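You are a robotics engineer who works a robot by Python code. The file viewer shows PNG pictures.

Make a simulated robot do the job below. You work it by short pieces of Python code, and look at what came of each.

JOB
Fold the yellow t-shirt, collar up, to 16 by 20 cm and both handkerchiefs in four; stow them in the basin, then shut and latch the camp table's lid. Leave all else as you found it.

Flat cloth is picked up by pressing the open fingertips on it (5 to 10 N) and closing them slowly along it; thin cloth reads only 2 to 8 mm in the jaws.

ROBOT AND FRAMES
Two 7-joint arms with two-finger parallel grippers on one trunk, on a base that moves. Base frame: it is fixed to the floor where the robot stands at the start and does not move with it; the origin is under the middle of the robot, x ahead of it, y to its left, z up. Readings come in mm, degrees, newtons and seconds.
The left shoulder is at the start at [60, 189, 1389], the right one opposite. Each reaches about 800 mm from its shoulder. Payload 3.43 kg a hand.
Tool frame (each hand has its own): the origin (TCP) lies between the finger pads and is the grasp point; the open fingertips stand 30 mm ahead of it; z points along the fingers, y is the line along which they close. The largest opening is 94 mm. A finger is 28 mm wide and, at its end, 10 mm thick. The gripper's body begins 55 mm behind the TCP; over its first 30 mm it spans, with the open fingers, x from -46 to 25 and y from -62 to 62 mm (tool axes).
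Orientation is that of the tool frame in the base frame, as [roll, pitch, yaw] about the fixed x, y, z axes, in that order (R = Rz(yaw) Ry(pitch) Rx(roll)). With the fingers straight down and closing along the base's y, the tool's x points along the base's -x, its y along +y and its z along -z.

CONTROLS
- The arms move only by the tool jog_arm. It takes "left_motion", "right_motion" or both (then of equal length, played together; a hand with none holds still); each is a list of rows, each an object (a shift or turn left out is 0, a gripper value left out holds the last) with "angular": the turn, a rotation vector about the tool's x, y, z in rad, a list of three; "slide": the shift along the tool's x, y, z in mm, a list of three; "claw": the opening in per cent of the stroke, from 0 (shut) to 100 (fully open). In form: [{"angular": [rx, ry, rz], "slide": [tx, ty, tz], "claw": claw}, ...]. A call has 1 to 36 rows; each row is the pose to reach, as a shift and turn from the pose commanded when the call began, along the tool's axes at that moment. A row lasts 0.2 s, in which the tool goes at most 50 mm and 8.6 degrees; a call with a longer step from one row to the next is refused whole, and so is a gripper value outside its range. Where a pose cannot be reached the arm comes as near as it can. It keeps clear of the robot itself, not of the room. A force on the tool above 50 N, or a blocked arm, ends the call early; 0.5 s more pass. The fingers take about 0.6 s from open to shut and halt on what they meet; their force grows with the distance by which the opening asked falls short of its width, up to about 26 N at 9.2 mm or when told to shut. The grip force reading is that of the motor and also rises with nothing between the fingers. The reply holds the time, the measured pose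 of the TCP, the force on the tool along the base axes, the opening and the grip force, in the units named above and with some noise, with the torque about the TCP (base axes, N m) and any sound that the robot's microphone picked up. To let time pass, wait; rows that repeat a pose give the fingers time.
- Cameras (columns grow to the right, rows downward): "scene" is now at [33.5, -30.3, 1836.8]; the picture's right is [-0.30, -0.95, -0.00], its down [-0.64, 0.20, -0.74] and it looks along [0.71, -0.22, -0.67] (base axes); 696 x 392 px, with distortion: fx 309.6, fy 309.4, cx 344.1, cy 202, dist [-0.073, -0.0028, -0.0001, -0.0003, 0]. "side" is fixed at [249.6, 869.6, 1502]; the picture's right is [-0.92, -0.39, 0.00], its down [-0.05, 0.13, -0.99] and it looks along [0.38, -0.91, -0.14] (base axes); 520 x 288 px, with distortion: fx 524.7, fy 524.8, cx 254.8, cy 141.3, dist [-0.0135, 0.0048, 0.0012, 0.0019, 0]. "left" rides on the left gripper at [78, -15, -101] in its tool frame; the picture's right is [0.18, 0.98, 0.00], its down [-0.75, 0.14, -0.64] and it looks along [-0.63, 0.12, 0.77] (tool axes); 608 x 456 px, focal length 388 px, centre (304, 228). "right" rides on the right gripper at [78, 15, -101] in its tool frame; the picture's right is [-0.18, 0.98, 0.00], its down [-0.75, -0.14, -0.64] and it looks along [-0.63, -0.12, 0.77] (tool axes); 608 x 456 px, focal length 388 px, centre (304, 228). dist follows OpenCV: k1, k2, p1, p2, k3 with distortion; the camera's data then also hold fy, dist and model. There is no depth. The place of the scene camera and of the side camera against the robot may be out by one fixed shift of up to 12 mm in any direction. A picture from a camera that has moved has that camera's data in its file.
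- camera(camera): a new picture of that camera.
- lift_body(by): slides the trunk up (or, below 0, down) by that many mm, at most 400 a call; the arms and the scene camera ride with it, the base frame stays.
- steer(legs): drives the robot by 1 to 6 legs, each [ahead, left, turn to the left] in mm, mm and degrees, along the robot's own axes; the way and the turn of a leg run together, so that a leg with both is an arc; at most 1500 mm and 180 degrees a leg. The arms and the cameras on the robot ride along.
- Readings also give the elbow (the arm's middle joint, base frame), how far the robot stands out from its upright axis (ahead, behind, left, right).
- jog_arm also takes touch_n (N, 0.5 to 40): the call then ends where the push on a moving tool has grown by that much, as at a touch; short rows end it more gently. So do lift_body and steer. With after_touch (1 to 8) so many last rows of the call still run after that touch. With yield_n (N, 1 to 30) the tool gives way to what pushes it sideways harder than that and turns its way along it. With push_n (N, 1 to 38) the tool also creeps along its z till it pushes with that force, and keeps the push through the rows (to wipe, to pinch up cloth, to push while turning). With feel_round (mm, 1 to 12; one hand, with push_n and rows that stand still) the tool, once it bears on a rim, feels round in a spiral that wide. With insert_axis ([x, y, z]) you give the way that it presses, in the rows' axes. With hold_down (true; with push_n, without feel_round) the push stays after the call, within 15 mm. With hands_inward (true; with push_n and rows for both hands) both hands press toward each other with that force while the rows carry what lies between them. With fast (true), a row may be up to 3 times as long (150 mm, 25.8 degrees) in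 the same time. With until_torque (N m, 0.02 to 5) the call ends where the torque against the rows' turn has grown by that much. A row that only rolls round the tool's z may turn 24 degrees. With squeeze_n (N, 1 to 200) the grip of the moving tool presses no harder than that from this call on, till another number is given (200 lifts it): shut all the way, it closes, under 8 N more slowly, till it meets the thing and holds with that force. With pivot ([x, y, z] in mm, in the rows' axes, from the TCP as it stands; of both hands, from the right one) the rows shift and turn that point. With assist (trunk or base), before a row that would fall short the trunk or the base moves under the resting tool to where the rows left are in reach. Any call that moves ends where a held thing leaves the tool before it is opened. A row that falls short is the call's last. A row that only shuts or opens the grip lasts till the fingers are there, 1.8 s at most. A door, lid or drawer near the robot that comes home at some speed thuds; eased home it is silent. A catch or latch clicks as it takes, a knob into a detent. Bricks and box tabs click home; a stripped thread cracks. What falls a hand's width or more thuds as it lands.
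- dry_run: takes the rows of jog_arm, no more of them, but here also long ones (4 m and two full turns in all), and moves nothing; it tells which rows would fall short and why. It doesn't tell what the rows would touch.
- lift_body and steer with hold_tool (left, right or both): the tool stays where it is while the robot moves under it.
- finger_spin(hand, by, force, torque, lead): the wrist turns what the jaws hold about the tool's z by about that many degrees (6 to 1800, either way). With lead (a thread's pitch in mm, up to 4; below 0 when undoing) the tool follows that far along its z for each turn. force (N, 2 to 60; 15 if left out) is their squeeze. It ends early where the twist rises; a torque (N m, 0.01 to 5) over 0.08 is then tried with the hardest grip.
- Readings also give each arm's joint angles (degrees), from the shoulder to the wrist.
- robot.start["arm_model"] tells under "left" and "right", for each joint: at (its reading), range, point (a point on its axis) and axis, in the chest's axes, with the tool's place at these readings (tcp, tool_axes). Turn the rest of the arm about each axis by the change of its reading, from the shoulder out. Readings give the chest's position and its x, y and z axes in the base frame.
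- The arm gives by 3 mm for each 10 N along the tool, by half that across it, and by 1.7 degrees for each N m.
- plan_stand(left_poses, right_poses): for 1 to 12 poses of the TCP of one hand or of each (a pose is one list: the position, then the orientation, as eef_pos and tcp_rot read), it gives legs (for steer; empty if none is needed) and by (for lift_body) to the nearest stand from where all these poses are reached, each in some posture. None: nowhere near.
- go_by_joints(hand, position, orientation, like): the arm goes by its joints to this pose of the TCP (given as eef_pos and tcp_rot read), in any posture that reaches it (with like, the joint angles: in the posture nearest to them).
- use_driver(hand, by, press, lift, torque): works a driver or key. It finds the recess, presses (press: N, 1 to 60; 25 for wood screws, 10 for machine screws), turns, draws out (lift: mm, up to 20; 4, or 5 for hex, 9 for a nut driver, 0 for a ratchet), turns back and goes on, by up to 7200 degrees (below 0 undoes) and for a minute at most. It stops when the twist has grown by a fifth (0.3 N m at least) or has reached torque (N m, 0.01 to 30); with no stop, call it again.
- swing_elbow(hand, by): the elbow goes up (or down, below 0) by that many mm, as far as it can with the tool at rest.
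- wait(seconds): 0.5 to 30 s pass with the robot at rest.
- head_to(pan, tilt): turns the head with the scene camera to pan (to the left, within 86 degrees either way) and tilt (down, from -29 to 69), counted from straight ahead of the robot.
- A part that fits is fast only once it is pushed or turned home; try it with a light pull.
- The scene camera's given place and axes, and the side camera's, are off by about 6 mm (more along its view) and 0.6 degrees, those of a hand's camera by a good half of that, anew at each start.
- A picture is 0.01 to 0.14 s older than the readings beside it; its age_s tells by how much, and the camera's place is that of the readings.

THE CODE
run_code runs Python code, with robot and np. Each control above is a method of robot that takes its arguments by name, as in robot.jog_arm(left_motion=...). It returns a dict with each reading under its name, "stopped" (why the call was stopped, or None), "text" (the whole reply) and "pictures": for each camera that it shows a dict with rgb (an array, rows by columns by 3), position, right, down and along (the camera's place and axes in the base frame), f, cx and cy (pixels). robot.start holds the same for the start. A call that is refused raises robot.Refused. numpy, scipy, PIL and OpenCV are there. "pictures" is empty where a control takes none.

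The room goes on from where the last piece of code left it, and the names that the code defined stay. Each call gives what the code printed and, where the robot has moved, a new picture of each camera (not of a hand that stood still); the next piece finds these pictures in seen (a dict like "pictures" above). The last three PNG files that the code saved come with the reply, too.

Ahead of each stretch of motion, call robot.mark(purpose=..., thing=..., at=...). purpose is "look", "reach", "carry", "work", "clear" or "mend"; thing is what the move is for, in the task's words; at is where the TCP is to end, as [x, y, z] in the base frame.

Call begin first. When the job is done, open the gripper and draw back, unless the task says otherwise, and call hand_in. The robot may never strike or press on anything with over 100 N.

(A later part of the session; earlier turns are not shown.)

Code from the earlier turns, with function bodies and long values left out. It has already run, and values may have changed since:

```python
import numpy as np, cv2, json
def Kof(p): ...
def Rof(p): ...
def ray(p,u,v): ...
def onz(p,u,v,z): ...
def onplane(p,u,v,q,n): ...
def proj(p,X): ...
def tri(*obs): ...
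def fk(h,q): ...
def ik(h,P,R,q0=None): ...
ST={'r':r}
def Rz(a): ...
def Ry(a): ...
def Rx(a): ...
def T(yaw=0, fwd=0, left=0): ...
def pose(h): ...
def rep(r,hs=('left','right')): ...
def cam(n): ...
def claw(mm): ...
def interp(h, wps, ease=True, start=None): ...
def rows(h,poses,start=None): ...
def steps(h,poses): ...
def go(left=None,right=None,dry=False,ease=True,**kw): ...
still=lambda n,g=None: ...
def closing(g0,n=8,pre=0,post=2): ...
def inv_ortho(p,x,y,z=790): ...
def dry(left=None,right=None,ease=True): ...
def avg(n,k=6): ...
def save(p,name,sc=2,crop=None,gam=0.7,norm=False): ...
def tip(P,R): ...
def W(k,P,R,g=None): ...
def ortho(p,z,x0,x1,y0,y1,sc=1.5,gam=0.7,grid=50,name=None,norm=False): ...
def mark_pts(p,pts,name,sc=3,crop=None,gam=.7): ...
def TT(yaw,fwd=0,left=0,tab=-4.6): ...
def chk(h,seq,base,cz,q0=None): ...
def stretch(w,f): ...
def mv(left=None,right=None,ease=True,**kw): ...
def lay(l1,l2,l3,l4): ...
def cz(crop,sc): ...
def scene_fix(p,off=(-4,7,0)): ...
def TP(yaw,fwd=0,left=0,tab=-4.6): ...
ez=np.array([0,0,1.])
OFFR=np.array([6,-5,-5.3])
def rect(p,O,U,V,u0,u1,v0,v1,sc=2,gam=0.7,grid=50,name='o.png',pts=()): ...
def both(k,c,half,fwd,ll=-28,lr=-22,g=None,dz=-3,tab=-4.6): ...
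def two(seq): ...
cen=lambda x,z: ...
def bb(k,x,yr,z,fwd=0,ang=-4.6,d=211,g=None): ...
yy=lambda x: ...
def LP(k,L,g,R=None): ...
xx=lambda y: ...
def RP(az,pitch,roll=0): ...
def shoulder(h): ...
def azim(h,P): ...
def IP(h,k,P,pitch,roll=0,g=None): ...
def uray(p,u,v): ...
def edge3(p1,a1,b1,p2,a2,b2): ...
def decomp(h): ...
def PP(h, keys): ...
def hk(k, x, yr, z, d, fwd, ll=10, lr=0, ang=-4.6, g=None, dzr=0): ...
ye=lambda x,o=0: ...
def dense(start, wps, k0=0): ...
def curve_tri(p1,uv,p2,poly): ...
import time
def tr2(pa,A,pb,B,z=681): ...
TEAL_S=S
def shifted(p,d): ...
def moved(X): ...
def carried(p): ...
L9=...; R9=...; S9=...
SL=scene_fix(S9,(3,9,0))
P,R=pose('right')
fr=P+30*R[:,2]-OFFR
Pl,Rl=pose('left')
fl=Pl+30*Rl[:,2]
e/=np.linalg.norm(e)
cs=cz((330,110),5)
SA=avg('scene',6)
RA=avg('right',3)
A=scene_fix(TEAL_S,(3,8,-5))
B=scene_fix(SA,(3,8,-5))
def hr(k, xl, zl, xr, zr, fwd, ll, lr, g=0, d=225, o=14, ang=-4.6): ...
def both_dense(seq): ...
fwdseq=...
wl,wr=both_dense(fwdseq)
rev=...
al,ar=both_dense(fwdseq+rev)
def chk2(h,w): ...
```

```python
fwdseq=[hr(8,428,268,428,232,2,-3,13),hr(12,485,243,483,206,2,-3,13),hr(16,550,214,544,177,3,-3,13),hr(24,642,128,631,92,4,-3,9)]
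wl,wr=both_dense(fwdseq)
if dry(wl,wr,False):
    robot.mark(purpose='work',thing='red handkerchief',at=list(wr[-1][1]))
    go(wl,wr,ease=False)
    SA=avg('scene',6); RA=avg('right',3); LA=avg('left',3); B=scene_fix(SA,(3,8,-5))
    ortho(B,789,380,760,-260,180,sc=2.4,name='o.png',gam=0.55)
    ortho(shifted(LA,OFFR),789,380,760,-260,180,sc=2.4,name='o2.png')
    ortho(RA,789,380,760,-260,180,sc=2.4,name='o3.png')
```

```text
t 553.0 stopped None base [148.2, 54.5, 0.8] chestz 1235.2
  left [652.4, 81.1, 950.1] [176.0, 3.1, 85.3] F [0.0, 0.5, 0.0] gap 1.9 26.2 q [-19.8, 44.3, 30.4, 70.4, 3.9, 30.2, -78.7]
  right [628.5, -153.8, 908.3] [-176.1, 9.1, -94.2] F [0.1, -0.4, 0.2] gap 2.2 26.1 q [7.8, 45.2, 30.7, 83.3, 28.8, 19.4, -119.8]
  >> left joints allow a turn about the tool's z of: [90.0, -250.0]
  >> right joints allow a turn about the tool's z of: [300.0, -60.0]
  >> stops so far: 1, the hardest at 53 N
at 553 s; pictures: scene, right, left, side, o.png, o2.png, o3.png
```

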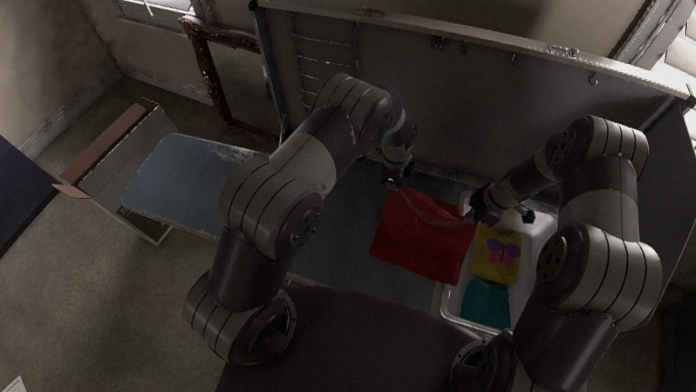

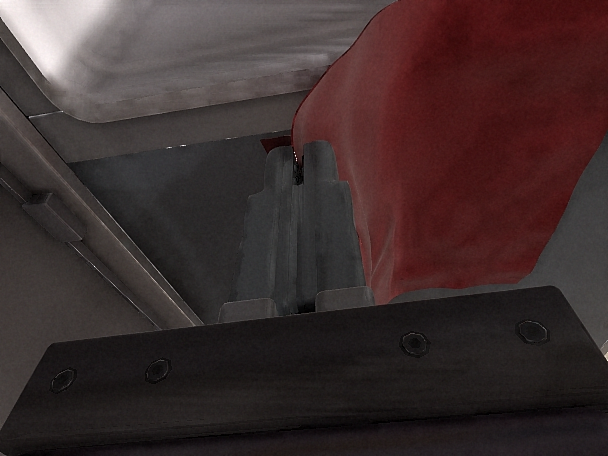

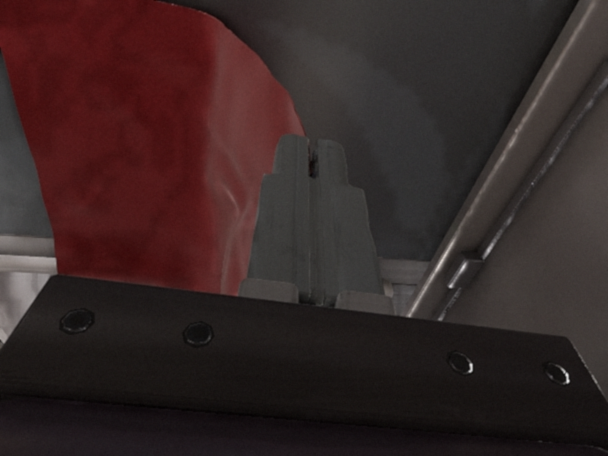

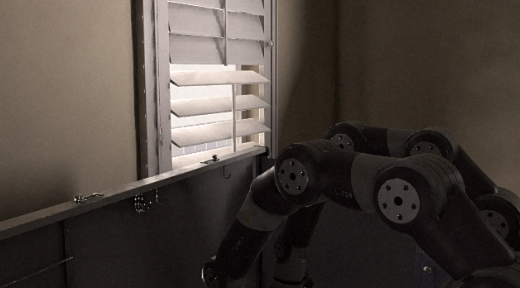

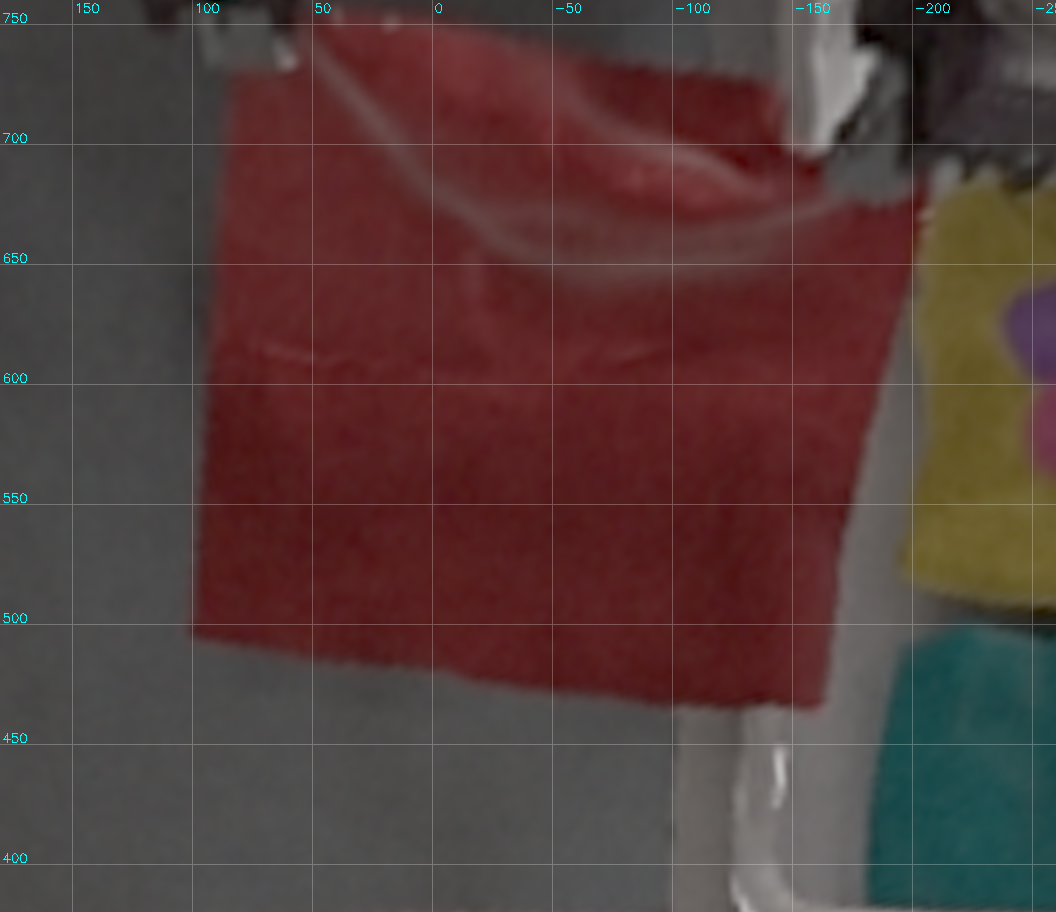

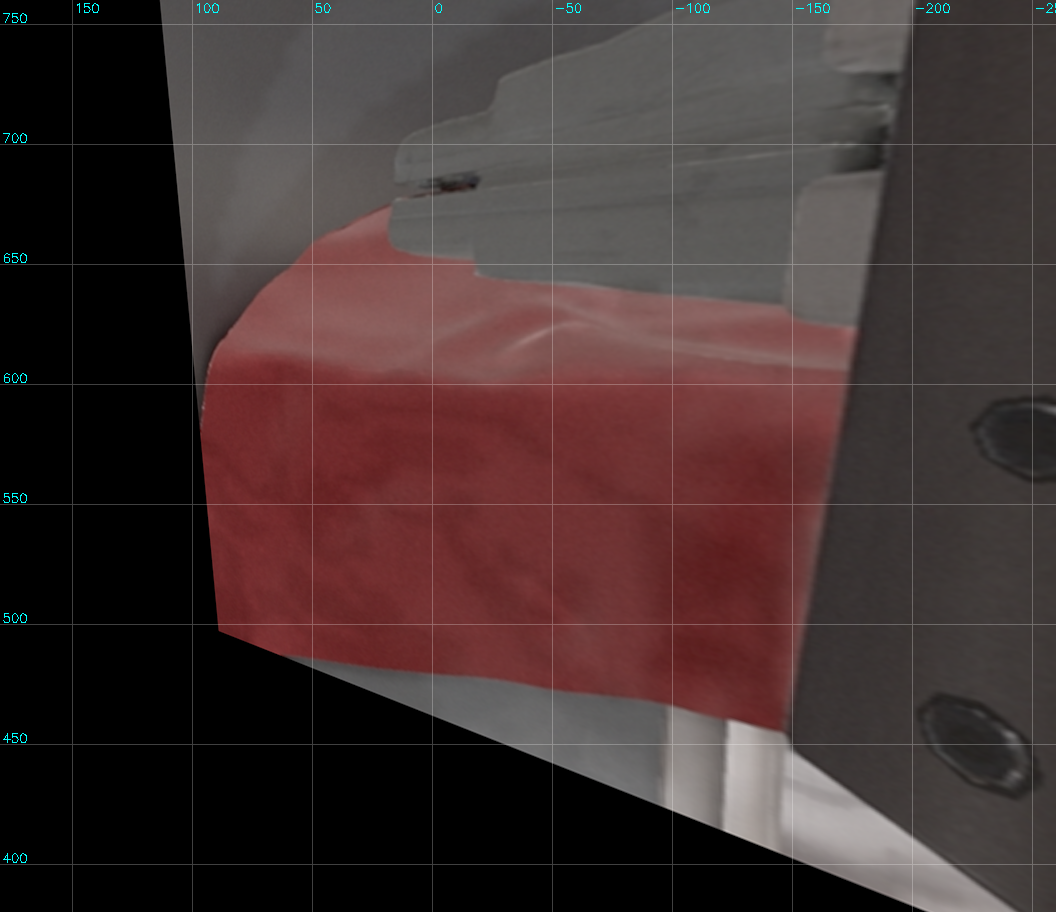

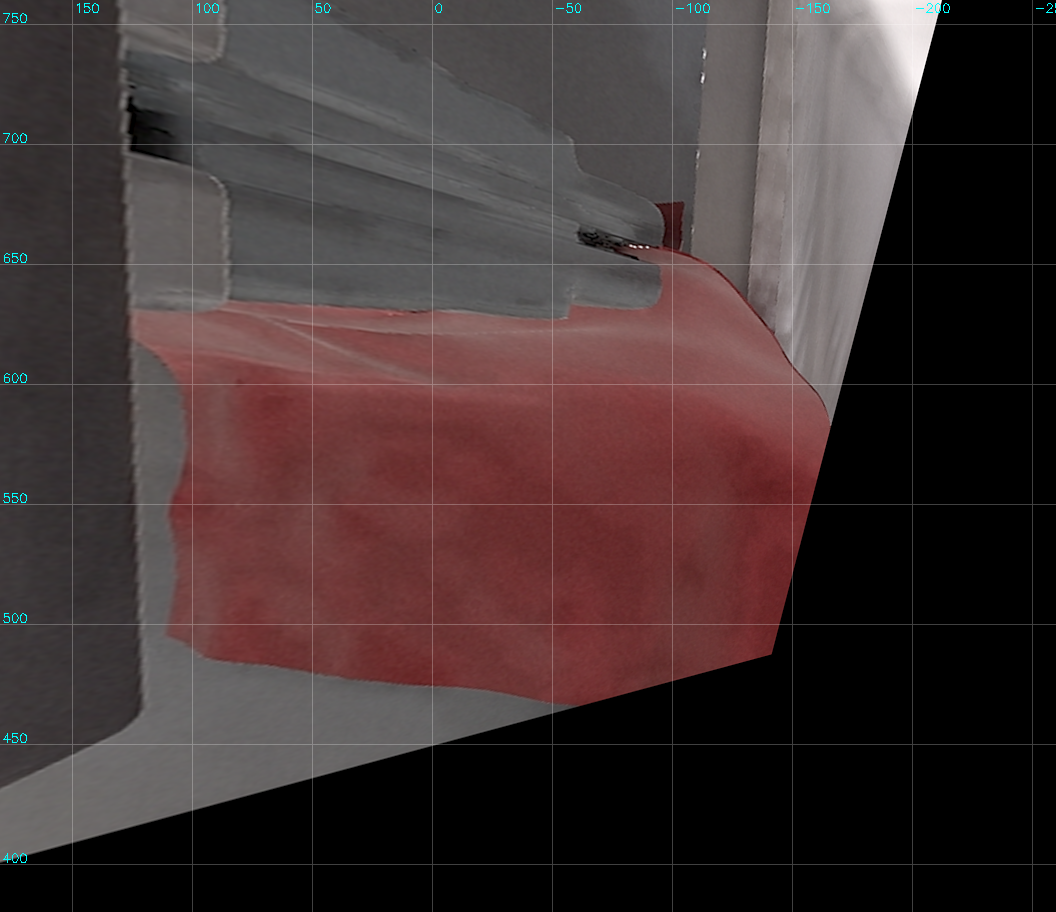

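```python
kw=dict(d=224,o=16)
rev=[hr(4,602,116,600,83,12,-6,1,**kw),hr(8,556,92,566,68,25,-9,0,**kw),hr(12,520,54,540,50,37,-9,4,**kw),hr(17,500,19,525,29,42,-8,8,**kw)]
wl,wr=both_dense(rev)
print(chk2('left',wl)); print(chk2('right',wr))
if dry(wl,wr,False):
    robot.mark(purpose='work',thing='red handkerchief',at=list(wr[-1][1]))
    go(wl,wr,ease=False)
    SA=avg('scene',6); RA=avg('right',3); LA=avg('left',3); B=scene_fix(SA,(3,8,-5))
    ortho(B,789,380,760,-260,180,sc=2.4,name='o.png',gam=0.55)
    ortho(shifted(LA,OFFR),789,380,760,-260,180,sc=2.4,name='o2.png')
    ortho(RA,795,380,760,-260,180,sc=2.4,name='o3.png')
```

```text
[(0, 0, 26, 5, -80), (0, 0, 21, 7, -81), (0, 0, 15, 10, -84), (0, 0, 10, 15, -90), (0, 0, 6, 23, -98), (0, 0, 4, 29, -103), (0, 0, -9, -10, -64), (0, 0, -17, -4, -70), (0, 0, -23, 1, -74), (0, 0, -30, 4, -76), (0, 0, -37, 7, -77), (0, 0, -43, 9, -77), (0, 0, -46, 10, -77), (0, 0, -48, 12, -77), (0, 0, -50, 13, -77), (0, 0, -52, 14, -77), (0, 0, -54, 15, -77)]
[(0, 0, 15, 29, -120), (0, 0, 10, 31, -121), (0, 0, 5, 34, -123), (0, 0, 1, 35, -122), (0, 0, -6, 0, -87), (0, 0, -13, 3, -89), (0, 0, -20, 3, -90), (0, 0, -27, 4, -90), (0, 0, -34, 1, -88), (0, 0, -40, -1, -87), (0, 0, -47, -2, -87), (0, 0, -53, -4, -87), (0, 0, -55, -6, -87), (0, 0, -58, -7, -87), (0, 0, -60, -9, -87), (0, 0, -62, -11, -87), (0, 0, -63, -12, -88)]
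left hand would fall short: row 8, 9, 10, 11, 12, 13, 14, 15, 16, 17 (row 8: joint 3 at its end (1 is at the shoulder); short by 11.0 mm and 3.0 degrees; another posture of the arm reaches the last pose; with assist the robot looks for a place from which the rows are in reach)
at 553 s; pictures: scene, side
```

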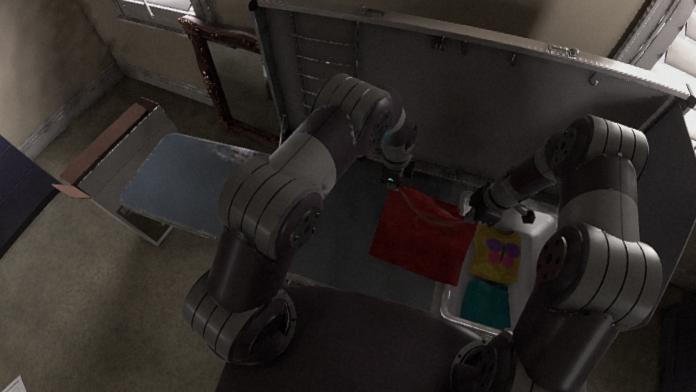

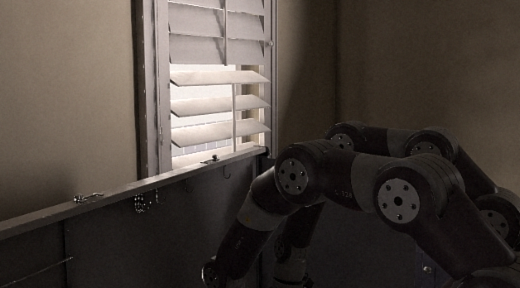

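```python
def inpl(h,P,fwd,tab=-4.6): return np.degrees(np.arctan(np.tan(np.radians(azim(h,P)-tab))*np.sin(np.radians(fwd))))
a=hr(4,602,116,600,83,12,0,0,**kw); b=hr(8,556,92,566,68,25,0,0,**kw)
l1,l2,r1,r2=inpl('left',a[0][1],12),inpl('left',b[0][1],25),inpl('right',a[1][1],12),inpl('right',b[1][1],25); print(l1,l2,r1,r2)
rev=[hr(4,602,116,600,83,12,l1,r1,**kw),hr(8,556,92,566,68,25,l2,r2,**kw),hr(12,520,54,540,50,37,-8,4,**kw),hr(17,500,19,525,29,42,-7,8,**kw)]
wl,wr=both_dense(rev)
print(chk2('left',wl)); print(chk2('right',wr))
if dry(wl,wr,False):
    robot.mark(purpose='work',thing='red handkerchief',at=list(wr[-1][1]))
    go(wl,wr,ease=False)
    SA=avg('scene',6); RA=avg('right',3); LA=avg('left',3); B=scene_fix(SA,(3,8,-5))
    ortho(B,789,380,760,-260,180,sc=2.4,name='o.png',gam=0.55)
    ortho(shifted(LA,OFFR),789,380,760,-260,180,sc=2.4,name='o2.png')
    ortho(RA,795,380,760,-260,180,sc=2.4,name='o3.png')
```

```text
-3.5906862278946963 -8.159340522968291 0.637676219435612 1.4207989423861558
[(0, 0, 27, 3, -78), (0, 0, 21, 3, -77), (0, 0, 16, 2, -76), (0, 0, 10, 0, -73), (0, 0, 2, 1, -75), (0, 0, -6, -1, -73), (0, 0, -14, 0, -73), (0, 0, -22, 0, -73), (0, 0, -29, 3, -75), (0, 0, -36, 6, -76), (0, 0, -43, 8, -76), (0, 0, -49, 10, -76), (0, 0, -52, 11, -76), (0, 0, -54, 13, -76), (0, 0, -56, 14, -75), (0, 0, -58, 15, -75), (0, 0, -59, 16, -75)]
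[(0, 0, 15, 29, -119), (0, 0, 10, 31, -120), (0, 0, 5, 33, -121), (0, 0, 0, 34, -121), (0, 0, -7, -1, -87), (0, 0, -14, 0, -87), (0, 0, -22, 0, -87), (0, 0, -29, 0, -87), (0, 0, -35, -1, -86), (0, 0, -42, -2, -86), (0, 0, -48, -3, -86), (0, 0, -54, -4, -87), (0, 0, -57, -6, -87), (0, 0, -59, -7, -87), (0, 0, -61, -9, -87), (0, 0, -63, -11, -88), (0, 0, -65, -12, -88)]
t 557.5 stopped None base [148.2, 54.5, 0.8] chestz 1234.9
  left [492.7, 98.1, 833.6] [137.8, 5.0, 80.5] F [0.3, 1.1, 0.1] gap 1.9 25.9 q [-36.3, 43.4, 71.2, 83.7, 16.0, -59.9, -75.2]
  right [505.4, -140.9, 838.3] [-137.4, 5.7, -89.2] F [0.2, -0.2, 0.1] gap 2.2 26.5 q [9.1, 35.7, 83.8, 79.6, -11.8, -61.6, -87.4]
  >> left joints allow a turn about the tool's z of: [100.0, -250.0]
  >> right joints allow a turn about the tool's z of: [260.0, -80.0]
  >> stops so far: 1, the hardest at 53 N
at 558 s; pictures: scene, right, left, side, o.png, o2.png, o3.png
```

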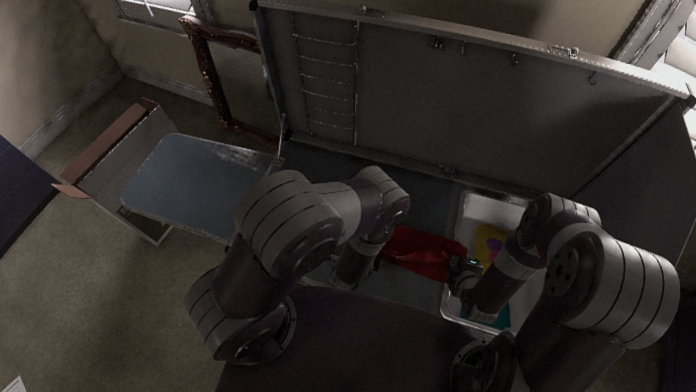

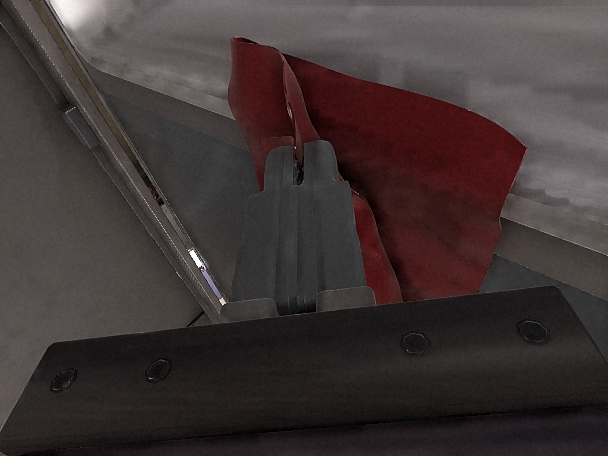

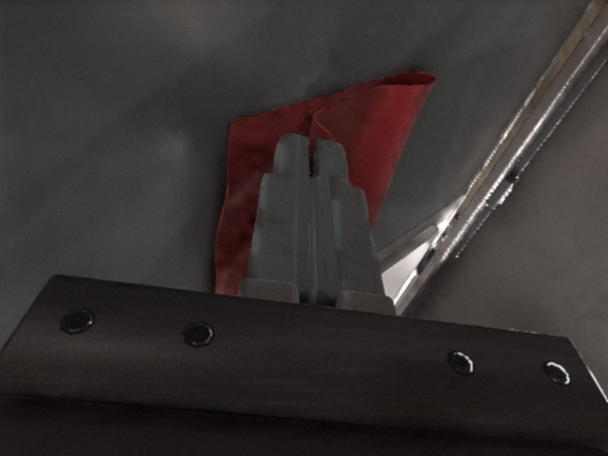

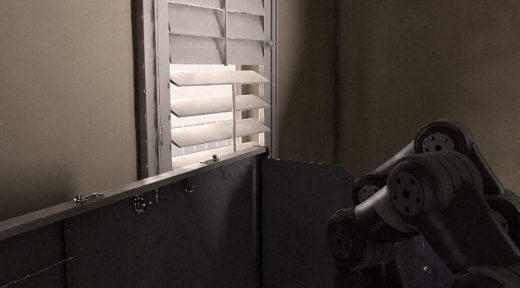

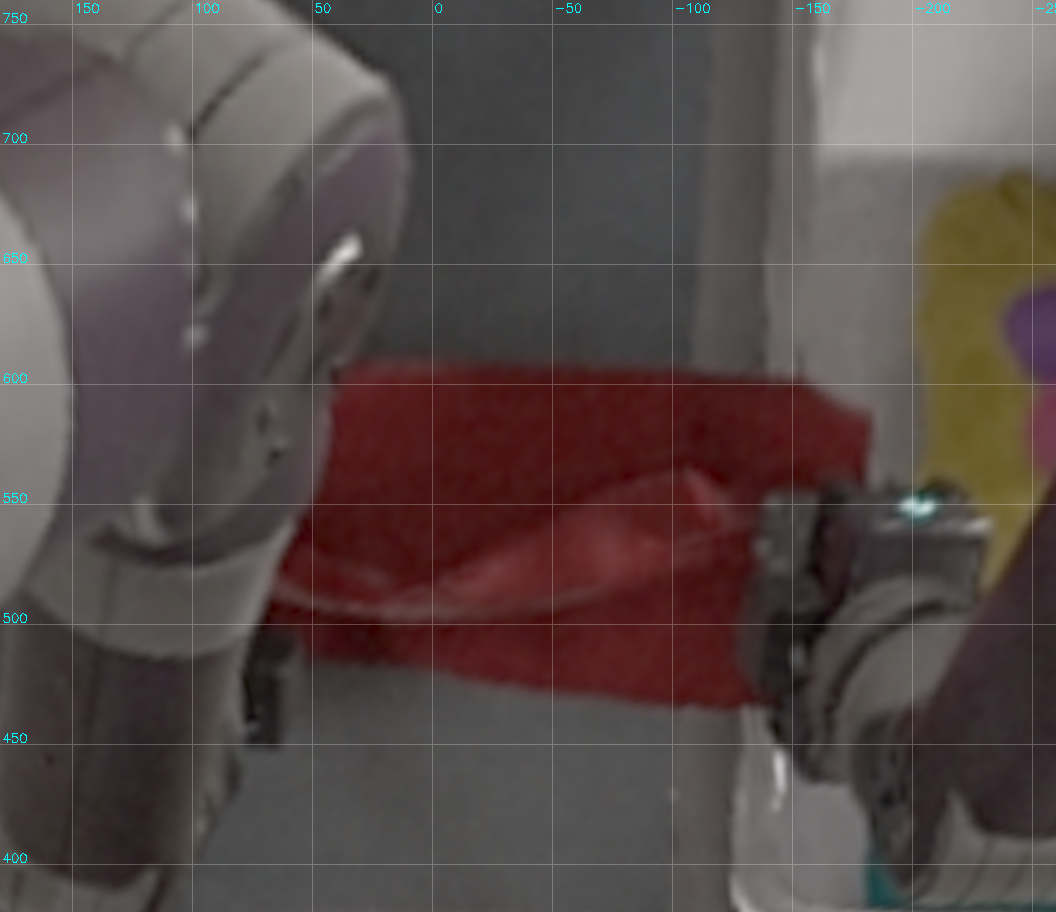

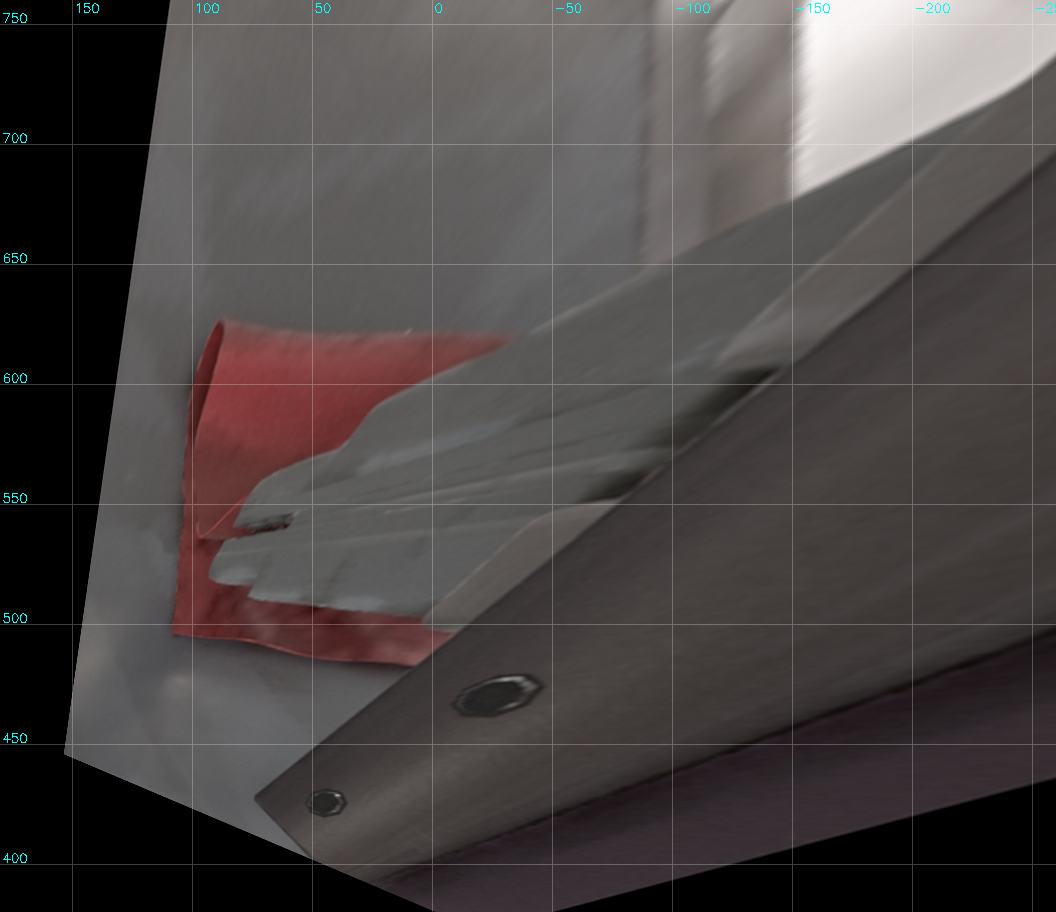

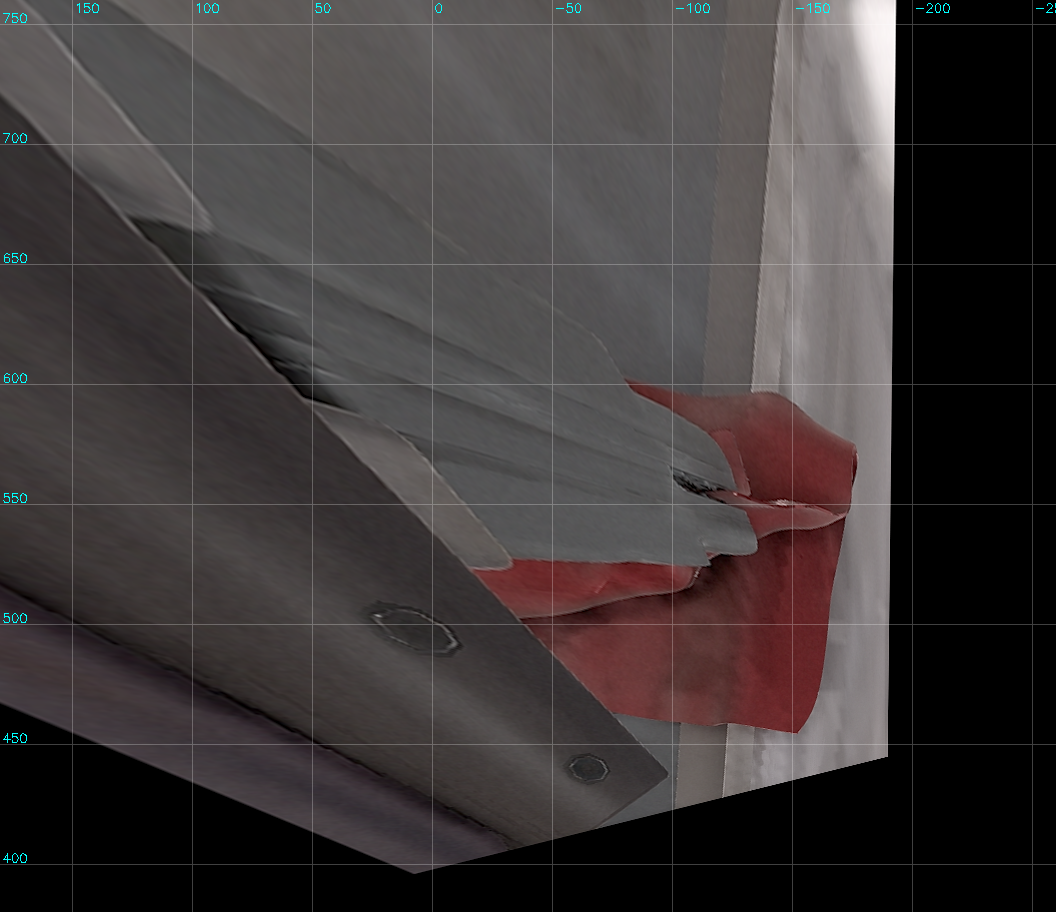

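```python
print(decomp('left'),decomp('right'))
fl,dal,pl_,rol=decomp('left'); fr,dar,pr_,ror=decomp('right')
zl=pose('left')[1][:,2]; zr=pose('right')[1][:,2]
wl=PP('left',[(2,fl,dal,pl_,rol,14),(4,fl-10*zl,dal-2,pl_-2,rol-2,16),(8,fl-36*zl+[0,3,0],dal*0.4,pl_-10,rol-6,16),(13,[495,130,885],0,20,rol-14,20),(18,[510,200,930],0,8,rol-22,24),(24,[528,280,960],0,4,rol-30,24)])
wr=PP('right',[(2,fr,dar,pr_,ror,14),(4,fr-10*zr,dar-2,pr_-3,ror,16),(8,fr-38*zr,dar*0.3,pr_-12,ror,16),(13,[497,-145,880],0,16,ror+12,20),(18,[505,-160,910],0,3,ror+45,36),(24,[515,-175,915],0,-5,ror+82,50)])
print(chk2('left',wl)[::2]); print(chk2('right',wr)[::2])
if dry(wl,wr,False):
    robot.mark(purpose='clear',thing='red handkerchief',at=list(wr[-1][1]))
    go(wl,wr,ease=False)
    SA=avg('scene',6); RA=avg('right',3); LA=avg('left',3); B=scene_fix(SA,(3,8,-5))
    ortho(B,789,380,760,-260,180,sc=2.4,name='o.png',gam=0.55)
    ortho(shifted(LA,OFFR),789,380,760,-260,180,sc=2.4,name='o2.png')
    ortho(RA,798,380,760,-260,180,sc=2.4,name='o3.png')
```

```text
(array([512.3,  92.9, 811.5]), np.float64(11.170439457918887), np.float64(42.43989791722411), np.float64(82.5792492899039)) (array([ 525.7, -138.4,  816.3]), np.float64(7.799583783542005), np.float64(42.9071869156099), np.float64(-81.61152167090887))
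[(0, 0, -59, 16, -75), (0, 0, -59, 15, -75), (0, 0, -56, 11, -74), (0, 0, -52, 7, -74), (0, 0, -45, 4, -73), (0, 0, -35, 1, -71), (0, 0, -25, 0, -69), (0, 0, -14, 0, -65), (0, 0, -3, 1, -63), (0, 0, 2, -2, -57), (0, 0, 8, 0, -55), (0, 0, 12, 0, -52)]
[(0, 0, -61, -12, -87), (0, 0, -60, -11, -87), (0, 0, -56, -7, -85), (0, 0, -51, -4, -84), (0, 0, -42, -2, -82), (0, 0, -31, -1, -77), (0, 0, -20, 0, -70), (0, 0, -8, 0, -58), (0, 0, 2, 2, -45), (0, 0, 9, 0, -30), (0, 0, 15, 0, -14), (0, 0, 20, 0, -2)]
right step too long (np.float64(8.8), np.float64(8.9))
at 558 s; pictures: scene, side
```

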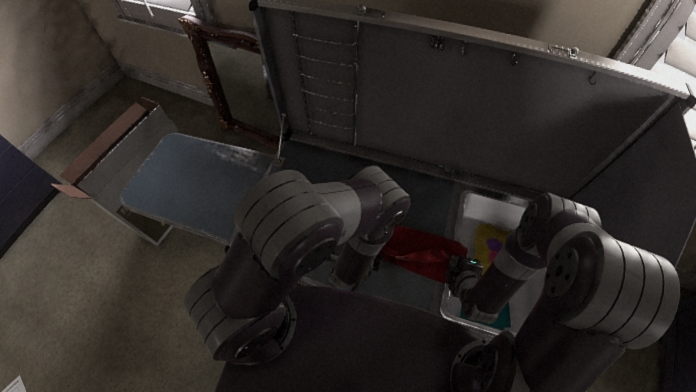

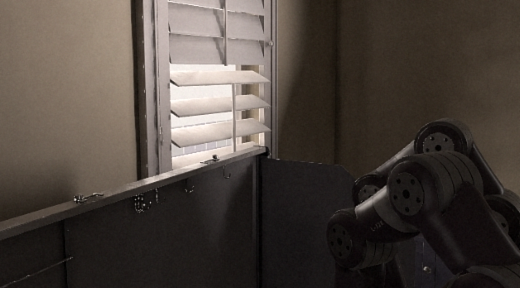

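```python
wl=PP('left',[(2,fl,dal,pl_,rol,14),(4,fl-10*zl,dal-2,pl_-2,rol-2,16),(8,fl-36*zl+[0,3,0],dal*0.4,pl_-10,rol-6,16),(13,[495,130,885],0,20,rol-14,20),(19,[510,200,930],0,8,rol-22,24),(26,[528,280,960],0,4,rol-30,24)])
wr=PP('right',[(2,fr,dar,pr_,ror,14),(4,fr-10*zr,dar-2,pr_-3,ror,16),(8,fr-38*zr,dar*0.3,pr_-12,ror,16),(13,[497,-145,875],0,16,ror+14,20),(19,[505,-160,895],0,3,ror+46,36),(26,[512,-175,895],0,-5,ror+80,50)])
if dry(wl,wr,False):
    robot.mark(purpose='clear',thing='red handkerchief',at=list(wr[-1][1]))
    go(wl,wr,ease=False)
    SA=avg('scene',6); RA=avg('right',3); LA=avg('left',3); B=scene_fix(SA,(3,8,-5))
    ortho(B,789,380,760,-260,180,sc=2.4,name='o.png',gam=0.55)
    ortho(shifted(LA,OFFR),789,380,760,-260,180,sc=2.4,name='o2.png')
    ortho(RA,798,380,760,-260,180,sc=2.4,name='o3.png')
```

```text
t 565.4 stopped None base [148.2, 54.5, 0.8] chestz 1234.8
  left [525.3, 279.5, 990.6] [176.8, 2.6, 134.2] F [0.2, 0.7, -0.1] gap 22.6 0.1 q [5.9, 16.2, 40.4, 107.1, 0.6, 12.1, -52.7]
  right [515.0, -175.6, 924.9] [179.9, -5.2, 174.2] F [-0.2, 0.1, 0.3] gap 51.1 0.0 q [8.4, 25.7, 49.2, 92.2, -0.3, 18.0, -1.7]
  >> left joints allow a turn about the tool's z of: [120.0, -220.0]
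  >> right joints allow a turn about the tool's z of: [180.0, -170.0]
  >> stops so far: 1, the hardest at 53 N
at 565 s; pictures: scene, right, left, side, o.png, o2.png, o3.png
```

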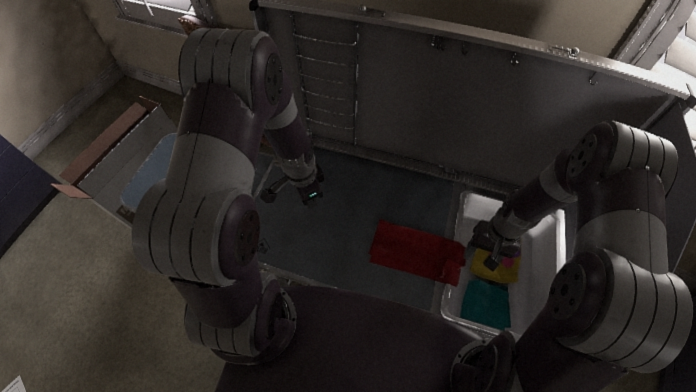

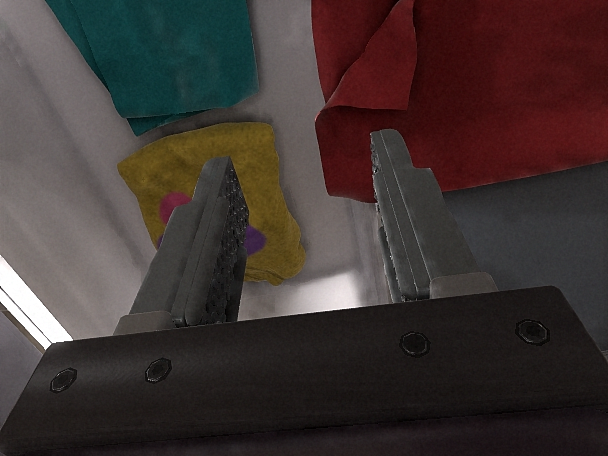

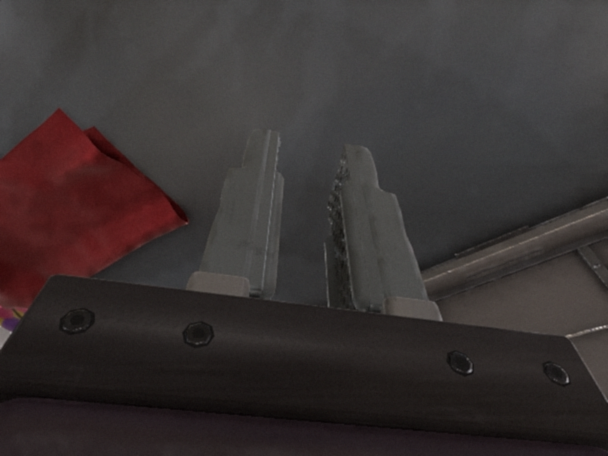

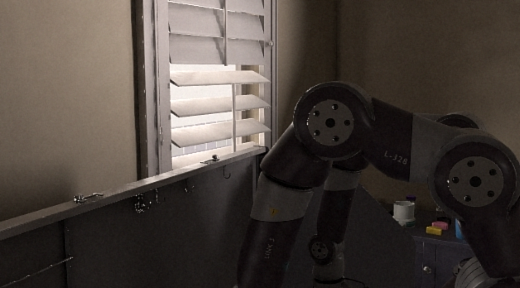

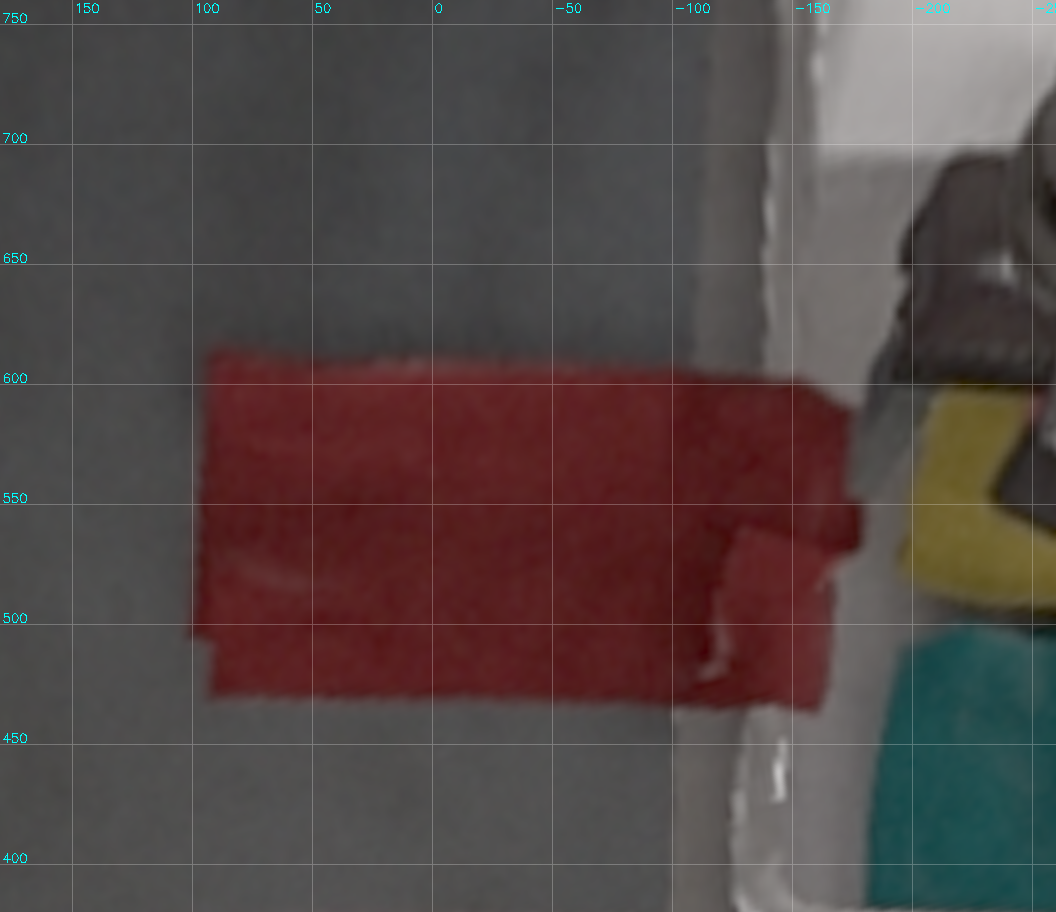

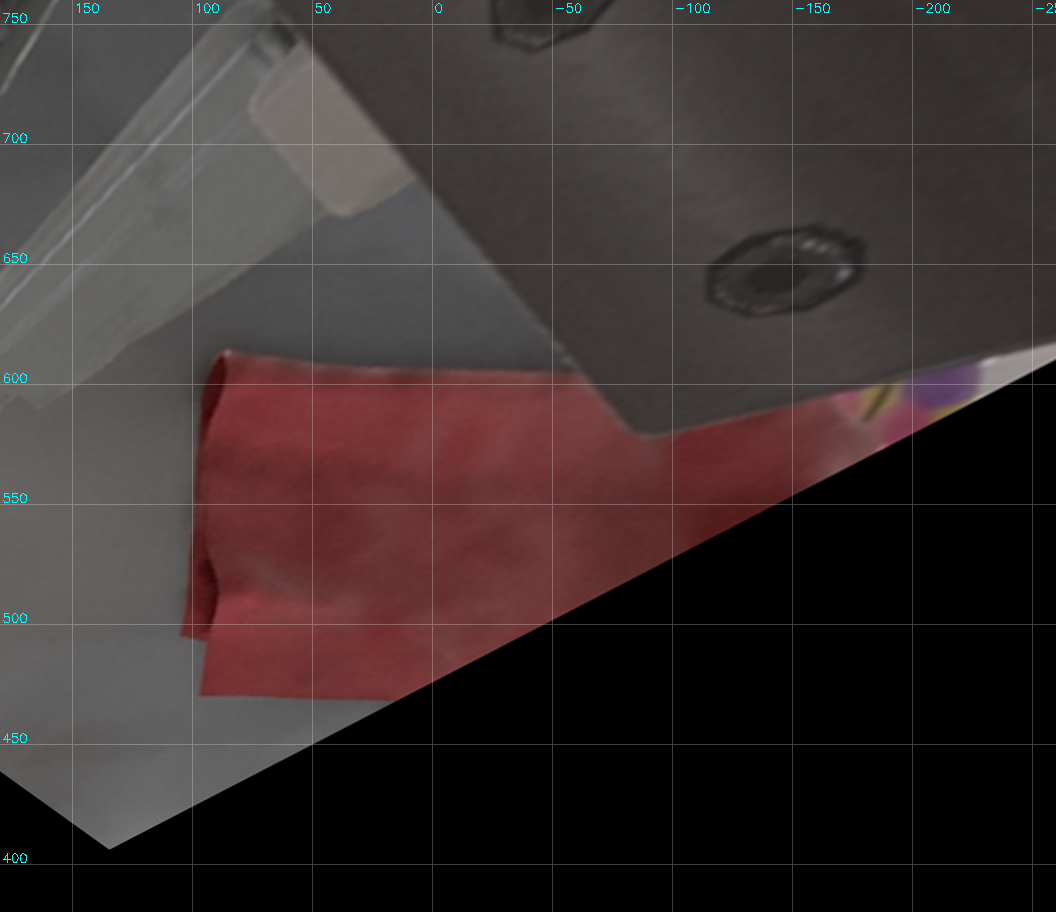

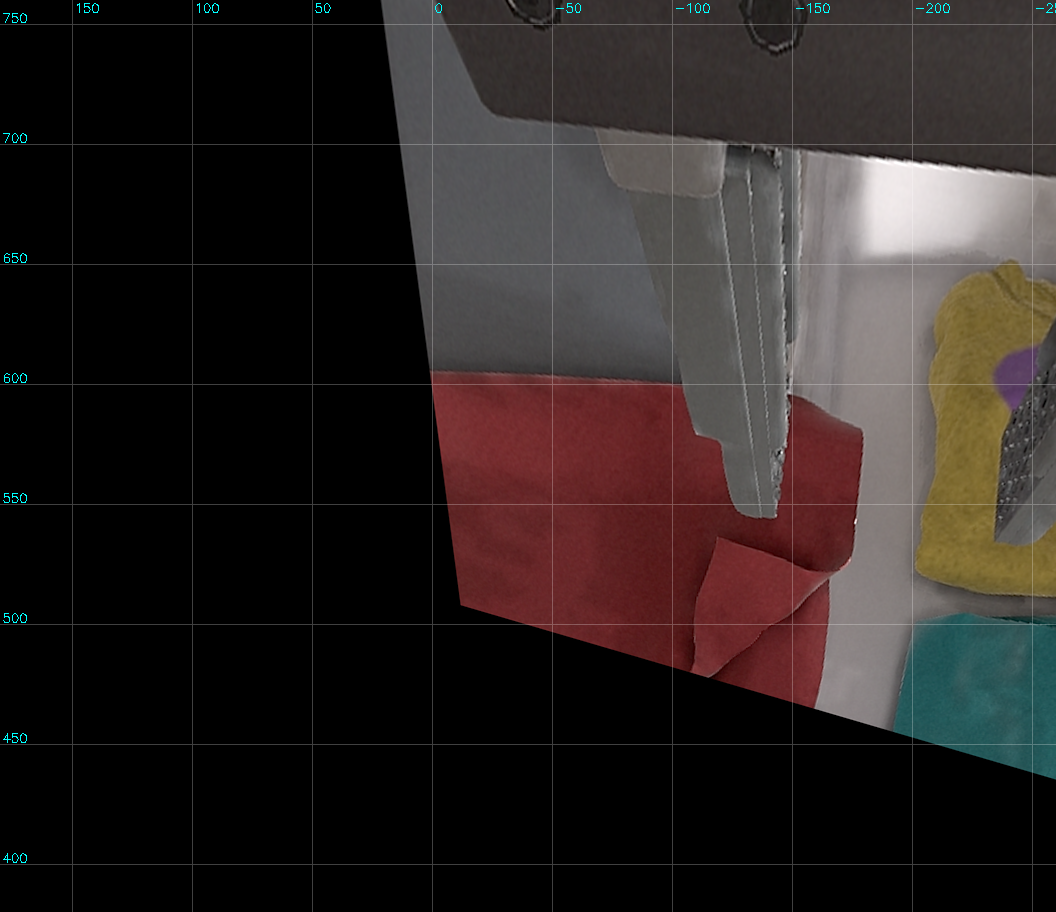

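```python
save(RA,'b.png',5,crop=(290,0,460,150))
P,R=pose('right'); f=P+30*R[:,2]
Rs=TT(0,-5,0)
wr=dense((f,R,51),[(5,[542,-122,850],Rs,12),(9,[548,-106,812],Rs,0),(11,[545,-108,804],Rs,0)])
if dry(None,wr,False):
    robot.mark(purpose='mend',thing='red handkerchief',at=[472,-166,834])
    go(None,wr,ease=False)
    RB=avg('right',2)
    P,R=pose('right'); f=P+30*R[:,2]
    wr=dense((f,R,0),[(10,[490,-151,804],Rs,0),(14,[468,-168,805],Rs,0)])
    go(None,wr,ease=False,touch_n=4)
    SA=avg('scene',6); RA=avg('right',3); B=scene_fix(SA,(3,8,-5))
    save(RB,'a.png',2); ortho(B,795,380,660,-260,-20,sc=3,name='o.png',gam=0.55)
```

```text
t 568.5 stopped None base [148.2, 54.5, 0.8] chestz 1234.8
  right [547.0, -108.9, 834.5] [-179.9, -4.7, 175.2] F [-0.3, -0.2, 0.5] gap 0.0 16.9 q [-3.2, 46.1, 47.8, 75.7, 2.4, 15.0, 6.2]
  >> right joints allow a turn about the tool's z of: [160.0, -170.0]
  >> stops so far: 1, the hardest at 53 N
t 573.0 stopped None base [148.2, 54.5, 0.8] chestz 1234.8
  right [471.2, -168.6, 835.5] [179.7, -5.1, 175.3] F [0.0, 0.2, 0.0] gap 0.0 17.6 q [8.3, 38.3, 56.6, 86.8, 1.1, 3.4, -4.1]
  >> right joints allow a turn about the tool's z of: [340.0, -330.0]
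  >> stops so far: 1, the hardest at 53 N
at 573 s; pictures: scene, right, side, b.png, a.png, o.png
```

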